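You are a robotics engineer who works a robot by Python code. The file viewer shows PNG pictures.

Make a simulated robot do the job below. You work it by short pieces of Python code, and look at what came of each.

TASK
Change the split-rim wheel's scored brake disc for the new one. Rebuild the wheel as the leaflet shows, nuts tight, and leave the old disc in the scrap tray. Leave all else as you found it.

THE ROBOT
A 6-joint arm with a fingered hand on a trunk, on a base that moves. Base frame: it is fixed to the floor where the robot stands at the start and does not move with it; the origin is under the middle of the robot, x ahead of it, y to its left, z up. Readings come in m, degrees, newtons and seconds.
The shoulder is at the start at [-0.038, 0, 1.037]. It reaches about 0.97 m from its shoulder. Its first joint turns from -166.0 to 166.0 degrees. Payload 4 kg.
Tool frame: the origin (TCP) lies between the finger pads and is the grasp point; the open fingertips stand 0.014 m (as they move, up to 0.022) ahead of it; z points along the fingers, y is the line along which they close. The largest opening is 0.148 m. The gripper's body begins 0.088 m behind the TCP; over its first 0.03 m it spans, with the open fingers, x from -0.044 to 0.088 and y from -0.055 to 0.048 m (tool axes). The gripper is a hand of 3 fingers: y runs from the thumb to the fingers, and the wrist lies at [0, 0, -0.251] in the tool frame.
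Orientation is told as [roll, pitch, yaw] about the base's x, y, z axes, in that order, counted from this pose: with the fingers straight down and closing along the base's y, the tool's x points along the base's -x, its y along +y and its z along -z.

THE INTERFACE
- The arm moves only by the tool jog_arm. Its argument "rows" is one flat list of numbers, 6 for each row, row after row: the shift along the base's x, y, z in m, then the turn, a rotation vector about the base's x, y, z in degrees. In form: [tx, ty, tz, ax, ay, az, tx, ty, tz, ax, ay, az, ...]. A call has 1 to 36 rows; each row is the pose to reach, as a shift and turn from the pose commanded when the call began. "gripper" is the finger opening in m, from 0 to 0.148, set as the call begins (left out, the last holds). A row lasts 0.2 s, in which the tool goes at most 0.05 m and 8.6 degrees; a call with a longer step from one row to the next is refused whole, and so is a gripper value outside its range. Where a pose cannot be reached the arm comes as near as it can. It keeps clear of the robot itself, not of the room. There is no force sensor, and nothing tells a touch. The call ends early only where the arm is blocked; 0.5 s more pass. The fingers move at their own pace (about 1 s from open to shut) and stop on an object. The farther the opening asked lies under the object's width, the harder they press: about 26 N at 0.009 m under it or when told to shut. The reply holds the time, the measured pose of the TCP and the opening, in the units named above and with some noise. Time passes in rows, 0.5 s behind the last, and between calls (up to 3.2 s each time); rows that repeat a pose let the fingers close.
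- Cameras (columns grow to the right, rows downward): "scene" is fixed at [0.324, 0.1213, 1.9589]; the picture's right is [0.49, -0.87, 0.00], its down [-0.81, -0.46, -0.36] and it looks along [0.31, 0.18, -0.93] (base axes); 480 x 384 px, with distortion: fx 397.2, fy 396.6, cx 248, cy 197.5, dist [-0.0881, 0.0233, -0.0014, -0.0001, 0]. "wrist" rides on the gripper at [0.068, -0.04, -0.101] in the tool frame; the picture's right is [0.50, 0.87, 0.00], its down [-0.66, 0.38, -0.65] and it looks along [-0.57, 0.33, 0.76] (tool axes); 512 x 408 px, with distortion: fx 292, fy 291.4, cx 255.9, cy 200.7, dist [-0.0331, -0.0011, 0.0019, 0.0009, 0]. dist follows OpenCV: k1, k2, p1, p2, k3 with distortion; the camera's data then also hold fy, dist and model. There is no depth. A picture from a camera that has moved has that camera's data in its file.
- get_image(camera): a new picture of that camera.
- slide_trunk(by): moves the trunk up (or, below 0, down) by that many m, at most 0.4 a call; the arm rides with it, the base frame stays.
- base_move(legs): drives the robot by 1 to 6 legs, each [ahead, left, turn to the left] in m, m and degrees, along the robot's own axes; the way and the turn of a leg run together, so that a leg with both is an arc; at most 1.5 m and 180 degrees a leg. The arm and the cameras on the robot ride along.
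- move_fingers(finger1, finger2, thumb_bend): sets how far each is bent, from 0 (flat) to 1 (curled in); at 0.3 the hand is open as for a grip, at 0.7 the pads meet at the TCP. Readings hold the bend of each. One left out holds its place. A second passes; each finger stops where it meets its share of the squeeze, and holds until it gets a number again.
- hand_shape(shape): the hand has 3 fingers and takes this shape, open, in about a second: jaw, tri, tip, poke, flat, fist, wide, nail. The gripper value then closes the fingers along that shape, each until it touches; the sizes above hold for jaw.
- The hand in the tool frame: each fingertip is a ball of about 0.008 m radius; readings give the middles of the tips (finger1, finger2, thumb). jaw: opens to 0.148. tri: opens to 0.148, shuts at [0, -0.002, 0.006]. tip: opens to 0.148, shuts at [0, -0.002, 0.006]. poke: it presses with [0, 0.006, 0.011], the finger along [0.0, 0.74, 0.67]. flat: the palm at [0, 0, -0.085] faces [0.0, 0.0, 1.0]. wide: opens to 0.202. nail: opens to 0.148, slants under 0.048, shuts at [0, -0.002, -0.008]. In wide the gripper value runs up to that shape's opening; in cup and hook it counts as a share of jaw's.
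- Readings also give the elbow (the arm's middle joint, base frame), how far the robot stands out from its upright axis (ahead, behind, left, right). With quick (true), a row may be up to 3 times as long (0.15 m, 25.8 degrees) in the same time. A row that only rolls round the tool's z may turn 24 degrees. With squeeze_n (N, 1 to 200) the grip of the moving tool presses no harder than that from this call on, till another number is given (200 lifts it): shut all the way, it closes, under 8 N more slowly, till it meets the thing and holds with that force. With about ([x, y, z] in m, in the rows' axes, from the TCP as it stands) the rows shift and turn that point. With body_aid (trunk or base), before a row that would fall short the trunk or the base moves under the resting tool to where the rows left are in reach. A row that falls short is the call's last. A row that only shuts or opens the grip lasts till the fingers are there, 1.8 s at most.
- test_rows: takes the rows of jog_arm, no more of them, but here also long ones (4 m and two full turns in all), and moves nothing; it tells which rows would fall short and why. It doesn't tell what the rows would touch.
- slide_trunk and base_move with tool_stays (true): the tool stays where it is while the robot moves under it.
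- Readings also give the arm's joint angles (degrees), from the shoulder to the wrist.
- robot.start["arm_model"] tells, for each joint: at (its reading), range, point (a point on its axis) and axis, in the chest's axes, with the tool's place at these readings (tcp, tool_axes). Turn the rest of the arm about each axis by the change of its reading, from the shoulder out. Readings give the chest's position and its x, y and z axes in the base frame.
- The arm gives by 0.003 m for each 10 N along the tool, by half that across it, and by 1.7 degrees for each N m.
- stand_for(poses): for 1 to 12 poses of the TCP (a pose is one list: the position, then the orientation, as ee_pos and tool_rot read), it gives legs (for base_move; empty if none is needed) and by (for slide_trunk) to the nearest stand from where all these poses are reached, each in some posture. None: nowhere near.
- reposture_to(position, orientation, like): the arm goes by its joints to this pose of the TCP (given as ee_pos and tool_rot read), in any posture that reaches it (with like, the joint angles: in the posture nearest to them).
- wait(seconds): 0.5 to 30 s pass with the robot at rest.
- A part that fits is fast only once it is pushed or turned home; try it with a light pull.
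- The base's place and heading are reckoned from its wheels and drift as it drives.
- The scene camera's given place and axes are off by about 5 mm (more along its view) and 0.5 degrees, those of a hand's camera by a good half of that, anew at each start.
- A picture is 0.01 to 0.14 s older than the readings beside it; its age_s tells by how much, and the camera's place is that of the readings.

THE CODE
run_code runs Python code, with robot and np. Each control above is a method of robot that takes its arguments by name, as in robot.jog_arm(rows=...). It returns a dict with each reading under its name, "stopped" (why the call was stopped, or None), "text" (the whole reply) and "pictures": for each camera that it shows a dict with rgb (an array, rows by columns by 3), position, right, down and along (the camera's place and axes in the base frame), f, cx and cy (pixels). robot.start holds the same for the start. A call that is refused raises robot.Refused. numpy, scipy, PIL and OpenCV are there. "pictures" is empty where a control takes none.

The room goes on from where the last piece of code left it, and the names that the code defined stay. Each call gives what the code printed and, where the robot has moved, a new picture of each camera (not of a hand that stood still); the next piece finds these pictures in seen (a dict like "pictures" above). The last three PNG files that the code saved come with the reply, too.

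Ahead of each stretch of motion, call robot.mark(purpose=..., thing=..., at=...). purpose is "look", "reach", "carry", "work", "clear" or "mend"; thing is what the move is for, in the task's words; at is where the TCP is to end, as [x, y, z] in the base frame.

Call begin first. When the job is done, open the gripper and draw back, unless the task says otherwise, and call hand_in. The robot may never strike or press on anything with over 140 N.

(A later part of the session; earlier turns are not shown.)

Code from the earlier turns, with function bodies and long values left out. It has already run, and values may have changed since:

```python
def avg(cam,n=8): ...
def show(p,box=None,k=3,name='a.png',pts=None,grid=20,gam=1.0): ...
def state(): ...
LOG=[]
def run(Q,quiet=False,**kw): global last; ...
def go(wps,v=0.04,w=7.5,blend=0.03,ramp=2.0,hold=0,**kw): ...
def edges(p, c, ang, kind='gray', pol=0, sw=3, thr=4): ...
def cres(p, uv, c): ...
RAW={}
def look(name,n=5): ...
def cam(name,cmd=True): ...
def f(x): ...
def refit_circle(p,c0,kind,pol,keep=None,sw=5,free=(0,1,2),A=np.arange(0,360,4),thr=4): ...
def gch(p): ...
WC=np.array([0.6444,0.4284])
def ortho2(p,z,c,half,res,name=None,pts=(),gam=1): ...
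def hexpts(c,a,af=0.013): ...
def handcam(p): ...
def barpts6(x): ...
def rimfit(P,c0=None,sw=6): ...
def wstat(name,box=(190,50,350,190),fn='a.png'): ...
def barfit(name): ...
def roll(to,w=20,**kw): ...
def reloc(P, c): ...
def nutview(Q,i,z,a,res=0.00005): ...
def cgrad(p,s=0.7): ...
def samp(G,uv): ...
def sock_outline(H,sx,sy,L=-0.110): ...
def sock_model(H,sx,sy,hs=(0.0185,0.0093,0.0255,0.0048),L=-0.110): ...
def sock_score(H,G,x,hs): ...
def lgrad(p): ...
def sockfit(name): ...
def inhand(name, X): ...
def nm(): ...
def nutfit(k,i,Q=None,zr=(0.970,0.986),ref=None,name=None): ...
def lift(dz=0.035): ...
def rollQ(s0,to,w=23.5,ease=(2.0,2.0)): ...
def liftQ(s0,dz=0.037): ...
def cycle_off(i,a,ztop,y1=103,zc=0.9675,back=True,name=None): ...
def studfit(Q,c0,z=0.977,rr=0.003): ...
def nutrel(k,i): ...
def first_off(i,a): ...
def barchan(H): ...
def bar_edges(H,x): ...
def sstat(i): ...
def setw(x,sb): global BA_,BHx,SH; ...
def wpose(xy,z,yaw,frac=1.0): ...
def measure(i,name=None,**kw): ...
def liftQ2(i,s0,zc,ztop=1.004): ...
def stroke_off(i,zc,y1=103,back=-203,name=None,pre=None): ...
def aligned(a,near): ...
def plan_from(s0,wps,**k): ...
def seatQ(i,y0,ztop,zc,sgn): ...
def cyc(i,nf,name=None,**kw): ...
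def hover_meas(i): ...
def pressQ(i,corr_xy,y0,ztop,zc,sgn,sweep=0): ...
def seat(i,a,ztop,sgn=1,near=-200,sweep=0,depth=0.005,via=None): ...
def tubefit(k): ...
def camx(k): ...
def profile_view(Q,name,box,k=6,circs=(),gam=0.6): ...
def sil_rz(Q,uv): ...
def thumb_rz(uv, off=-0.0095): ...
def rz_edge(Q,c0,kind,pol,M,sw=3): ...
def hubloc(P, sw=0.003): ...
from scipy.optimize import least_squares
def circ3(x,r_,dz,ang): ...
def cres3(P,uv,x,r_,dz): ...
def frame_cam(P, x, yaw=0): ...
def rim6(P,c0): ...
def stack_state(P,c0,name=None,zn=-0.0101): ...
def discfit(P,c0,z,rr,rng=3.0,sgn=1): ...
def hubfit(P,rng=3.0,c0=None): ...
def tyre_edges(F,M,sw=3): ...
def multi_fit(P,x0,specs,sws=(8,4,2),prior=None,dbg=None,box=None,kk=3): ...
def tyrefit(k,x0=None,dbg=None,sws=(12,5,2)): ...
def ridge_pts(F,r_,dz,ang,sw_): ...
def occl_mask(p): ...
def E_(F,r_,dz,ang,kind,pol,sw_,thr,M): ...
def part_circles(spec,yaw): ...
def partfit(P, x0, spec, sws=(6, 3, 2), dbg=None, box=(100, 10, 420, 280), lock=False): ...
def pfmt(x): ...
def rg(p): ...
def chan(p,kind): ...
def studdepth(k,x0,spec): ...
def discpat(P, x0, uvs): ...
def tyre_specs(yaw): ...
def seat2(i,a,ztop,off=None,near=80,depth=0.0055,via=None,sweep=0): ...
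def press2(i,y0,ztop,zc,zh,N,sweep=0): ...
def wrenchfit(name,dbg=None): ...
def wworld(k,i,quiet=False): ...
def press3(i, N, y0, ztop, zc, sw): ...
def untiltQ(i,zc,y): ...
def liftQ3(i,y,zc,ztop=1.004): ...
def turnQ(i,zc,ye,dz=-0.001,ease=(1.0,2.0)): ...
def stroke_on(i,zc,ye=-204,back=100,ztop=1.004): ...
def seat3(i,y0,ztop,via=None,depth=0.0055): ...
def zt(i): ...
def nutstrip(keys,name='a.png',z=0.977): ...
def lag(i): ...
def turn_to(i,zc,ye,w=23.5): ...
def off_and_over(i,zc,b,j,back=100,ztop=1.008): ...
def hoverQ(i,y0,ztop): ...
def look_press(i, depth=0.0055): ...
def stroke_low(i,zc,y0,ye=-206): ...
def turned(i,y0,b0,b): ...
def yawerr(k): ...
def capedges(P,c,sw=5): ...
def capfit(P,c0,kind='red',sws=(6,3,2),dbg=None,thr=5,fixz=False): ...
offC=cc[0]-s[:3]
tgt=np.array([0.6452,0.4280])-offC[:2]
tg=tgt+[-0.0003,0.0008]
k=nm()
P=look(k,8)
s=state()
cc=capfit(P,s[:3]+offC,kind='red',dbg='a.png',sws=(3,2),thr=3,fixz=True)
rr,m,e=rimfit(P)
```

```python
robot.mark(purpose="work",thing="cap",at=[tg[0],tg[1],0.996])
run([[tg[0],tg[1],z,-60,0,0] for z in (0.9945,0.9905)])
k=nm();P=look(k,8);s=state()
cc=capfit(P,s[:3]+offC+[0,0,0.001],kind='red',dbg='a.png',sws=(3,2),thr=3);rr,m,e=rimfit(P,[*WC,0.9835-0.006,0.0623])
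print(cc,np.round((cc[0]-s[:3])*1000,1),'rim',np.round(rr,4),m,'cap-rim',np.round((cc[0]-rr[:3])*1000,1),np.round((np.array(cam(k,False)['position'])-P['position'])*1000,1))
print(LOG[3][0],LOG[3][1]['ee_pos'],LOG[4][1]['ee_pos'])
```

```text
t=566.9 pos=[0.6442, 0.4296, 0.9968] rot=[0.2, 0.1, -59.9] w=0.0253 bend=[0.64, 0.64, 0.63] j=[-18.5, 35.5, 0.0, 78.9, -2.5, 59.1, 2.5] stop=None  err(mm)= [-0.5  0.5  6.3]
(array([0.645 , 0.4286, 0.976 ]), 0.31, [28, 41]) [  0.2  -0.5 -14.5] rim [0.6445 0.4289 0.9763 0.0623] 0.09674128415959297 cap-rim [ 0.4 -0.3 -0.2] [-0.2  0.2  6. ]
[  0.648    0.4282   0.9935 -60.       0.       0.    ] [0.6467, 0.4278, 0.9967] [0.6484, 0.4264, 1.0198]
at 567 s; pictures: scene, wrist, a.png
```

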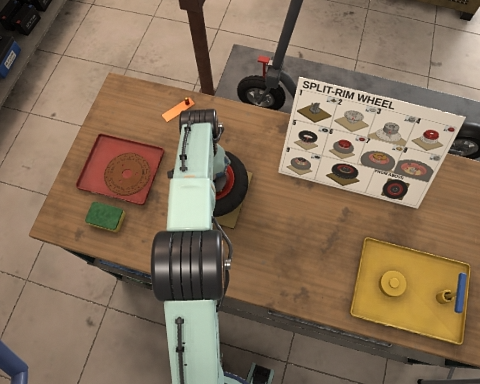

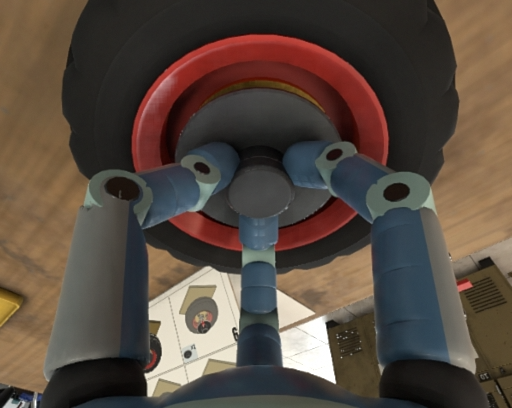

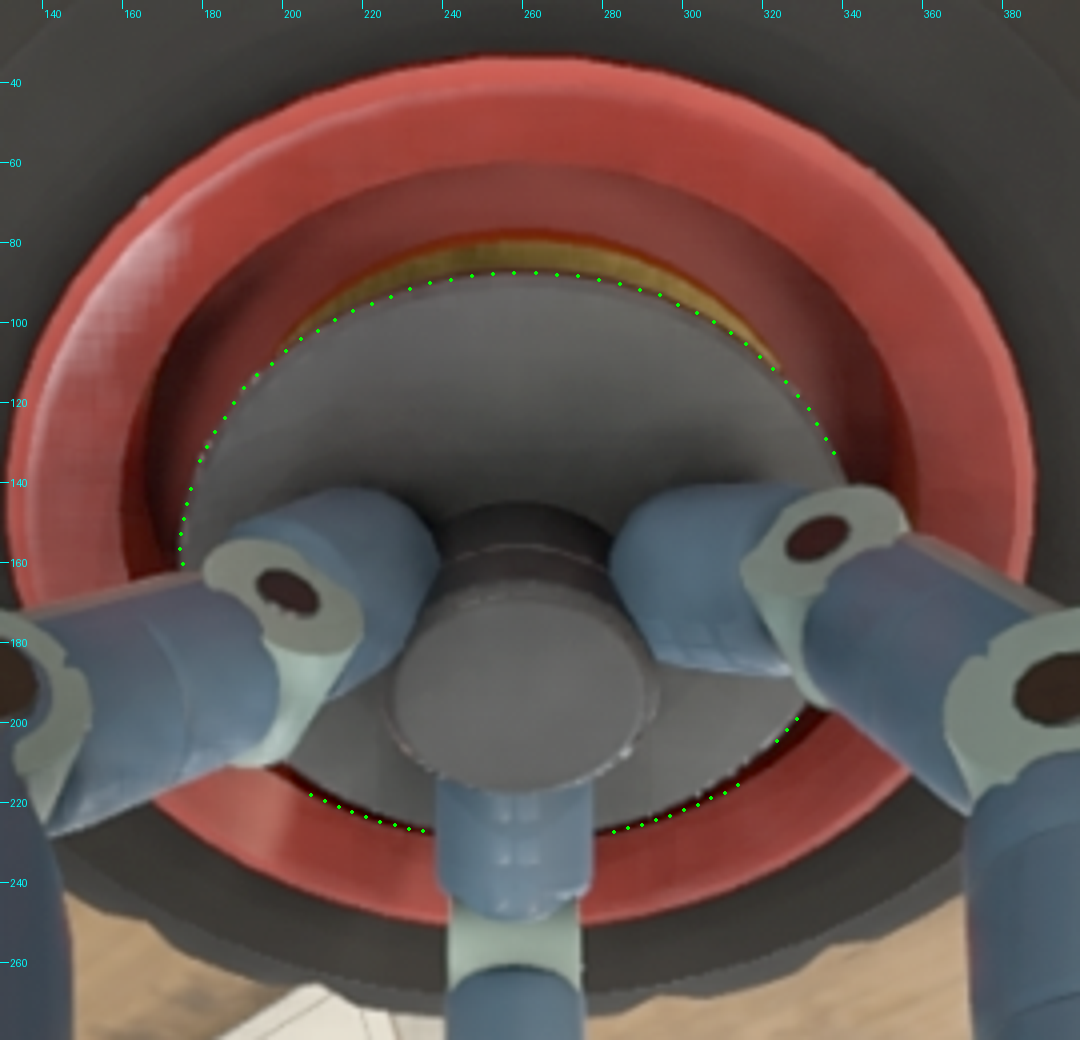

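```python
robot.mark(purpose="clear",thing="cap",at=[0.6463,0.4286,1.06])
s=state();s1=s.copy();s1[2]=0.9975
run(np.r_[[s1]*2,plan_from(s1,[[s[0],s[1],1.02,-60,0,0],[0.6463,0.4286,1.06,-60,0,0]],v=0.03,ramp=1.5,blend=0.01)],gripper=0.067)
k=nm();P=look(k,10);KF=k
for q in ('W4',k):
    Pq=cam(q);cc=capfit(Pq,[0.6445,0.4285,0.980]);rr=rimfit(Pq)[0];cf=capfit(Pq,[0.6445,0.4285,rr[2]-0.0023],fixz=True);print(q,cc,np.round(rr,4),'cap-rim',np.round((cc[0]-rr[:3])*1000,1),np.round((cf[0]-rr[:3])*1000,1))
show(cam('W4'),(120,0,400,230),4,'a.png',gam=0.7);show(P,(120,0,400,230),4,'b.png',gam=0.7)
```

```text
t=568.4 pos=[0.6462, 0.4292, 1.0607] rot=[0.1, 0.0, -59.9] w=0.0676 bend=[0.52, 0.52, 0.52] j=[-18.7, 31.7, 0.0, 74.4, -2.5, 67.3, 2.4] stop=None  err(mm)= [-0.1  0.6  0.7]
W4 (array([0.6452, 0.4273, 0.9811]), 0.1, [75, 41]) [0.6447 0.4275 0.9835 0.0623] cap-rim [ 0.5 -0.2 -2.3] [ 0.5 -0.2 -2.3]
W294 (array([0.6457, 0.4282, 0.9796]), 0.17, [75, 41]) [0.6449 0.4287 0.9818 0.0623] cap-rim [ 0.8 -0.5 -2.2] [ 0.8 -0.6 -2.3]
at 568 s; pictures: scene, wrist, a.png, b.png
```

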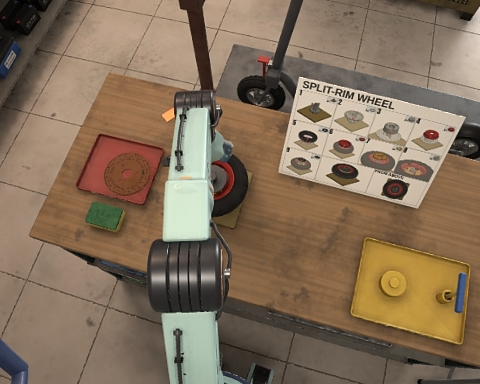

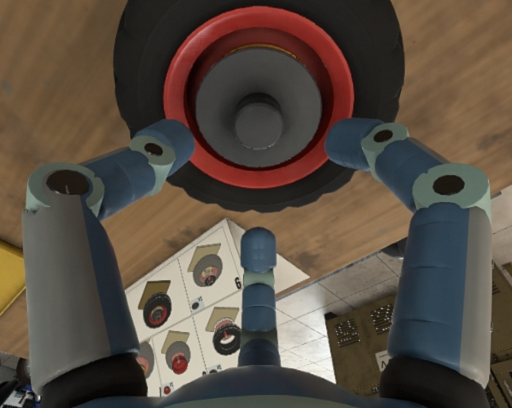

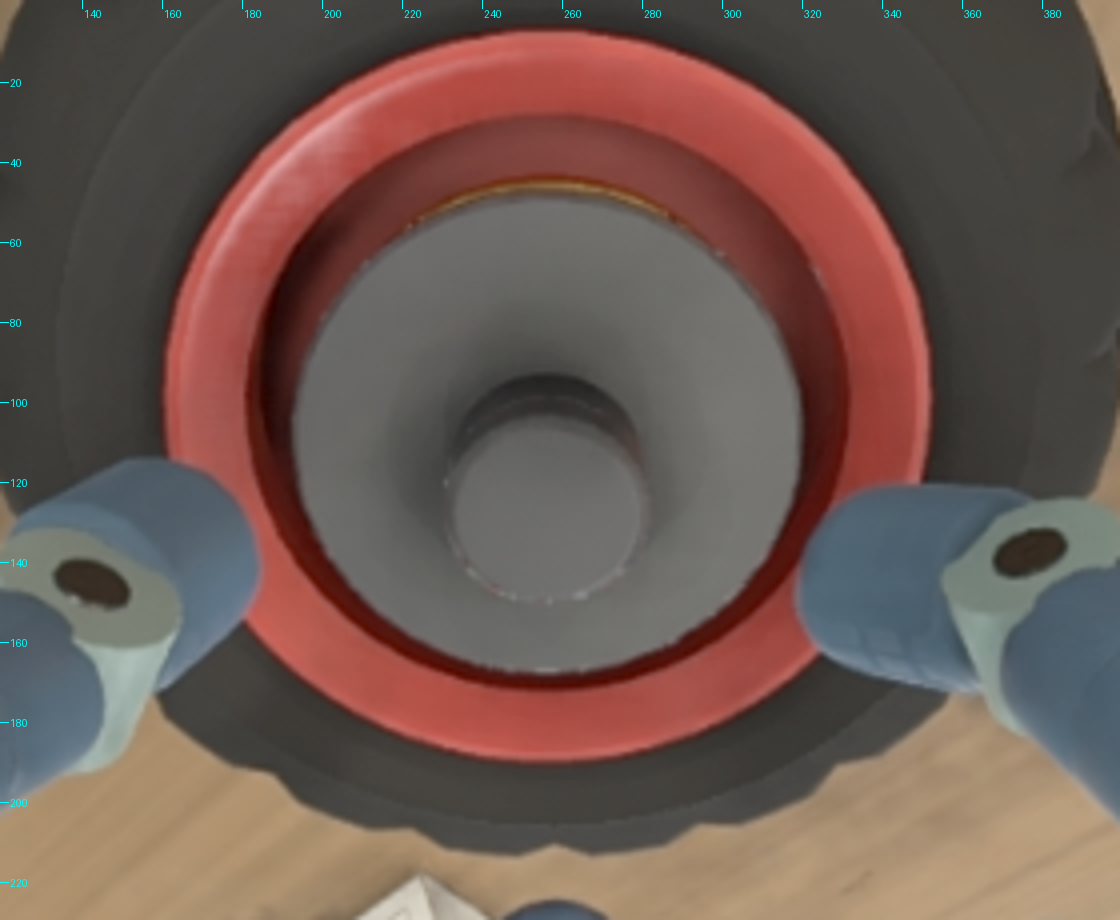

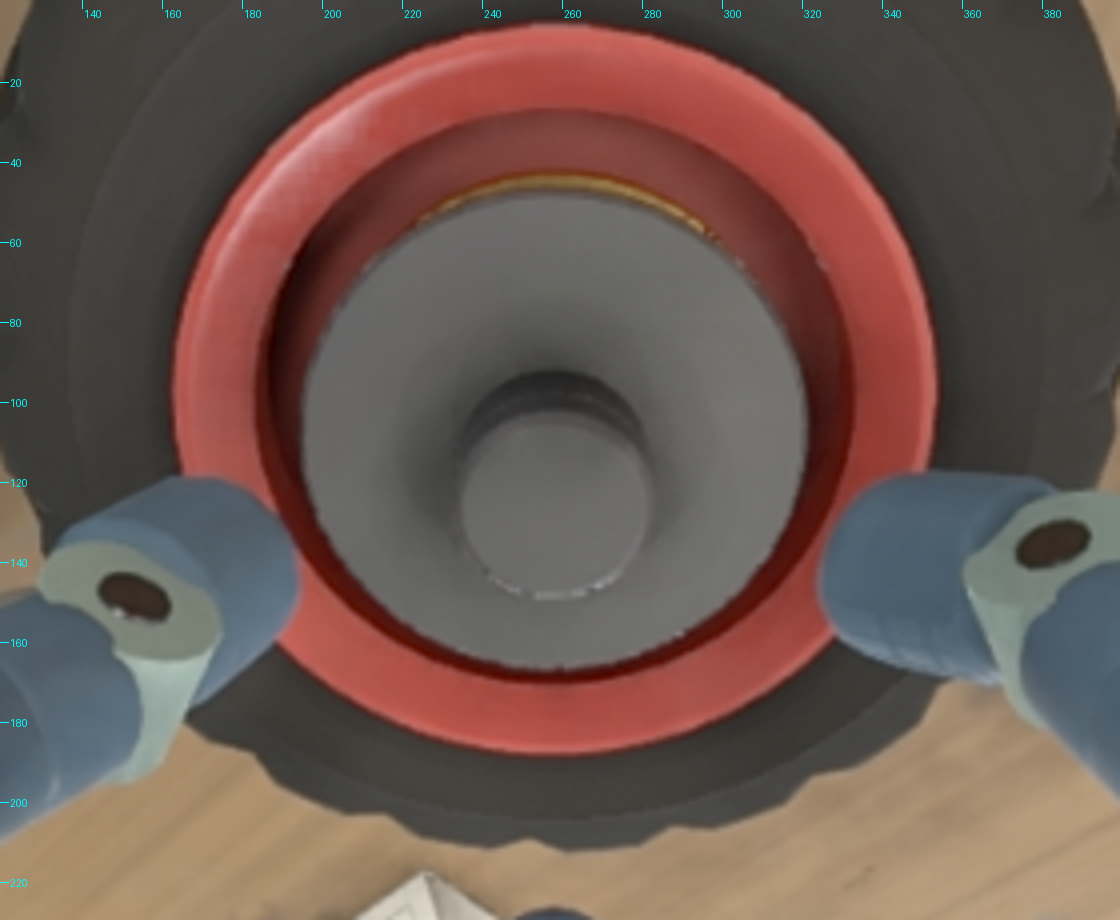

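```python
robot.mark(purpose="clear",thing="split-rim wheel",at=[0.47,0.20,1.17])
go([[0.62,0.40,1.12,-58,0,0],[0.47,0.20,1.17,-45,0,0]],v=0.045,blend=0.04,ramp=2,gripper=0.148)
S=avg('scene',10);S0=robot.start['pictures']['scene']
show(S0,(20,60,480,350),3,'a.png');show(S,(20,60,480,350),3,'b.png')
```

```text
t=570.7 pos=[0.4693, 0.2013, 1.1684] rot=[0.1, -0.3, -44.9] w=0.1479 bend=[0.3, 0.29, 0.3] j=[0.0, -11.4, 0.0, 116.8, -0.2, 67.6, -32.2] stop=None  err(mm)= [-0.7  1.3 -1.6]
at 571 s; pictures: scene, wrist, a.png, b.png
```

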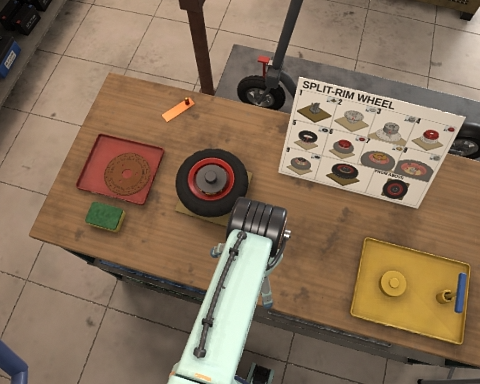

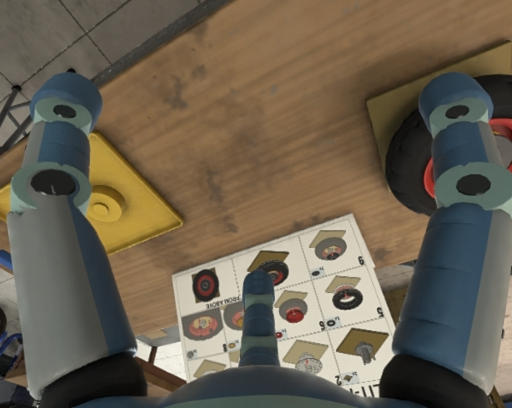

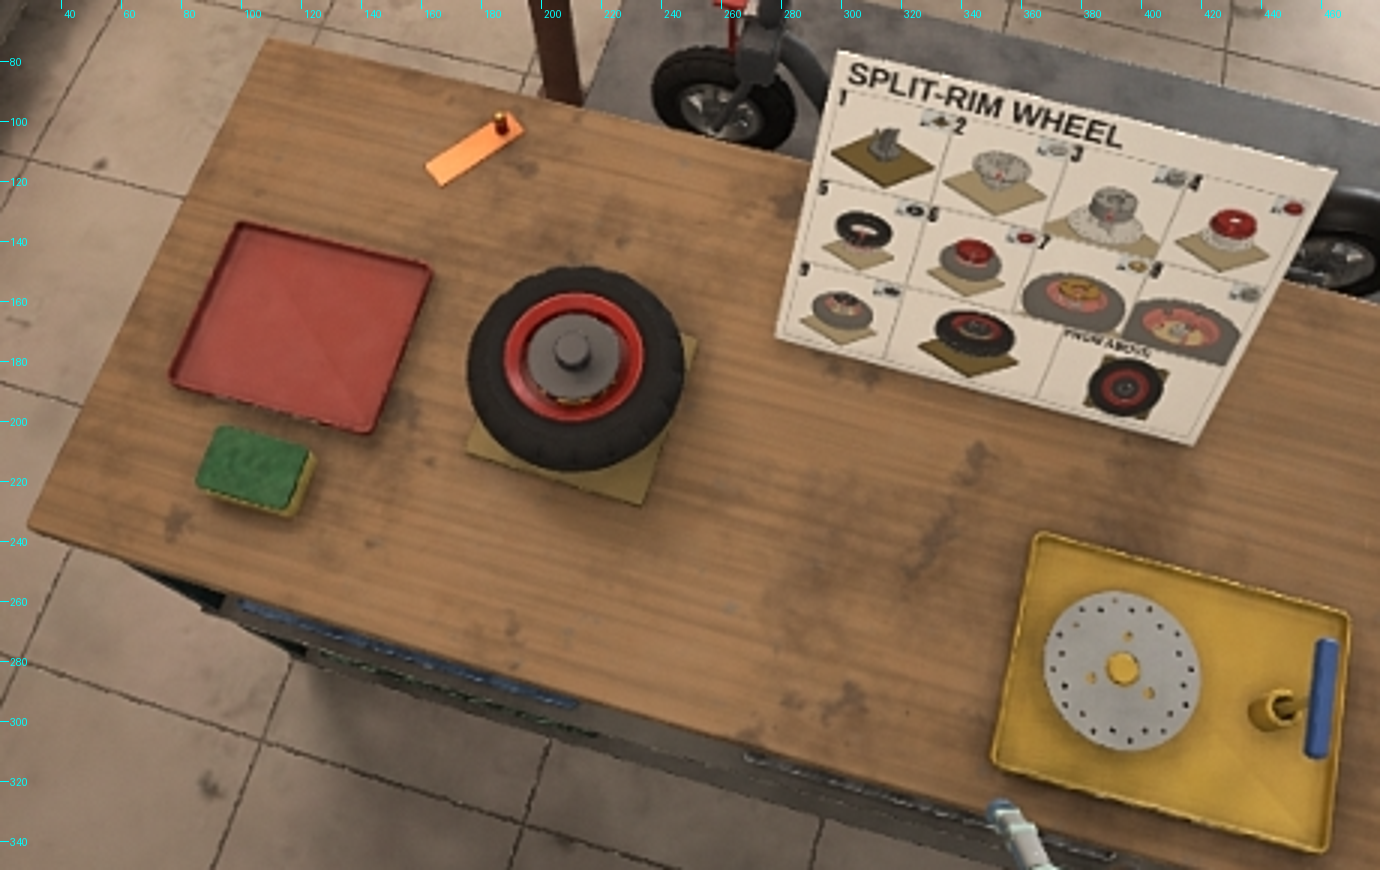

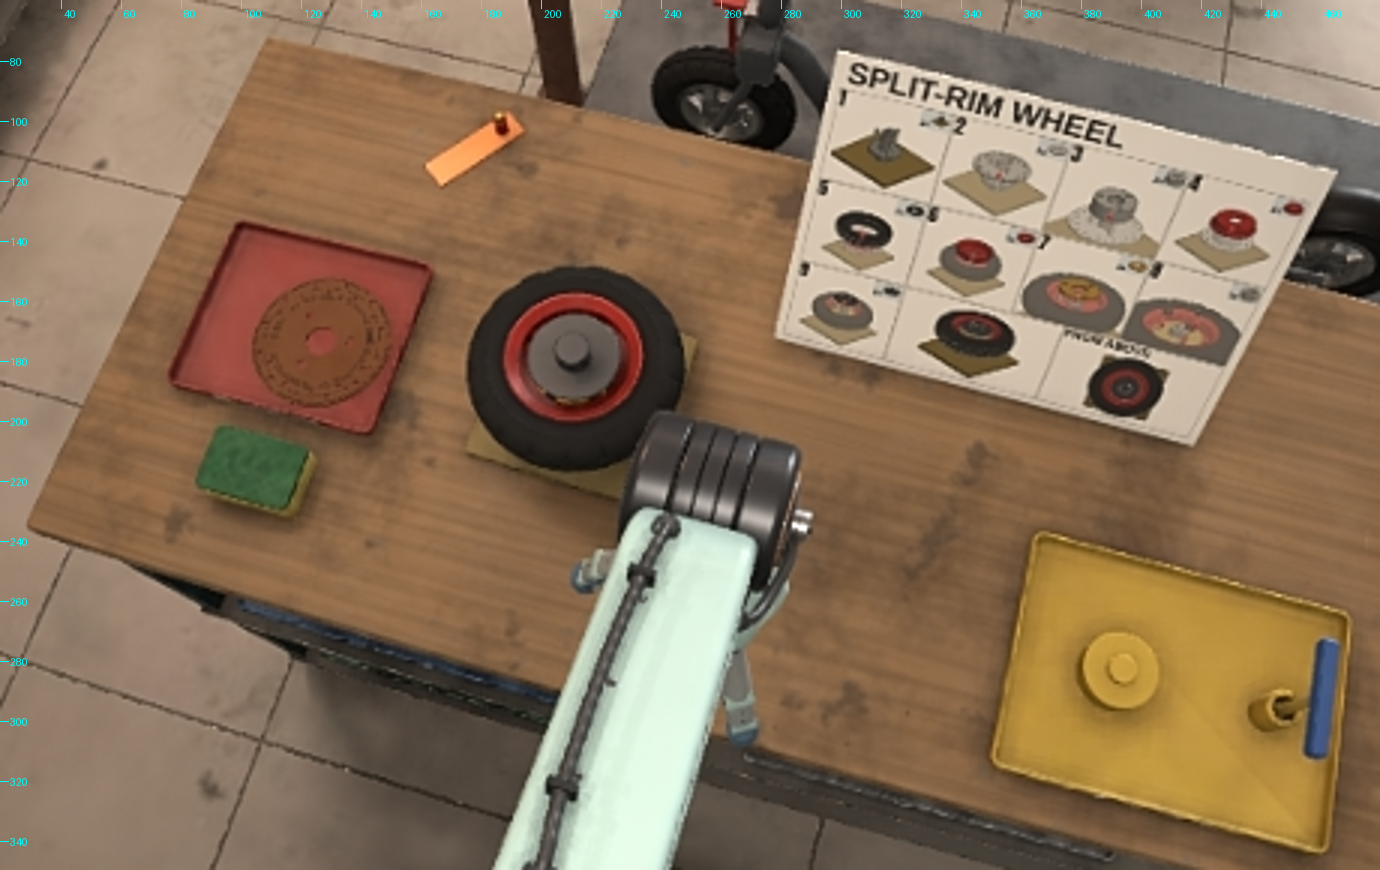

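Request:
hand_in()

```text
Handed in.
```

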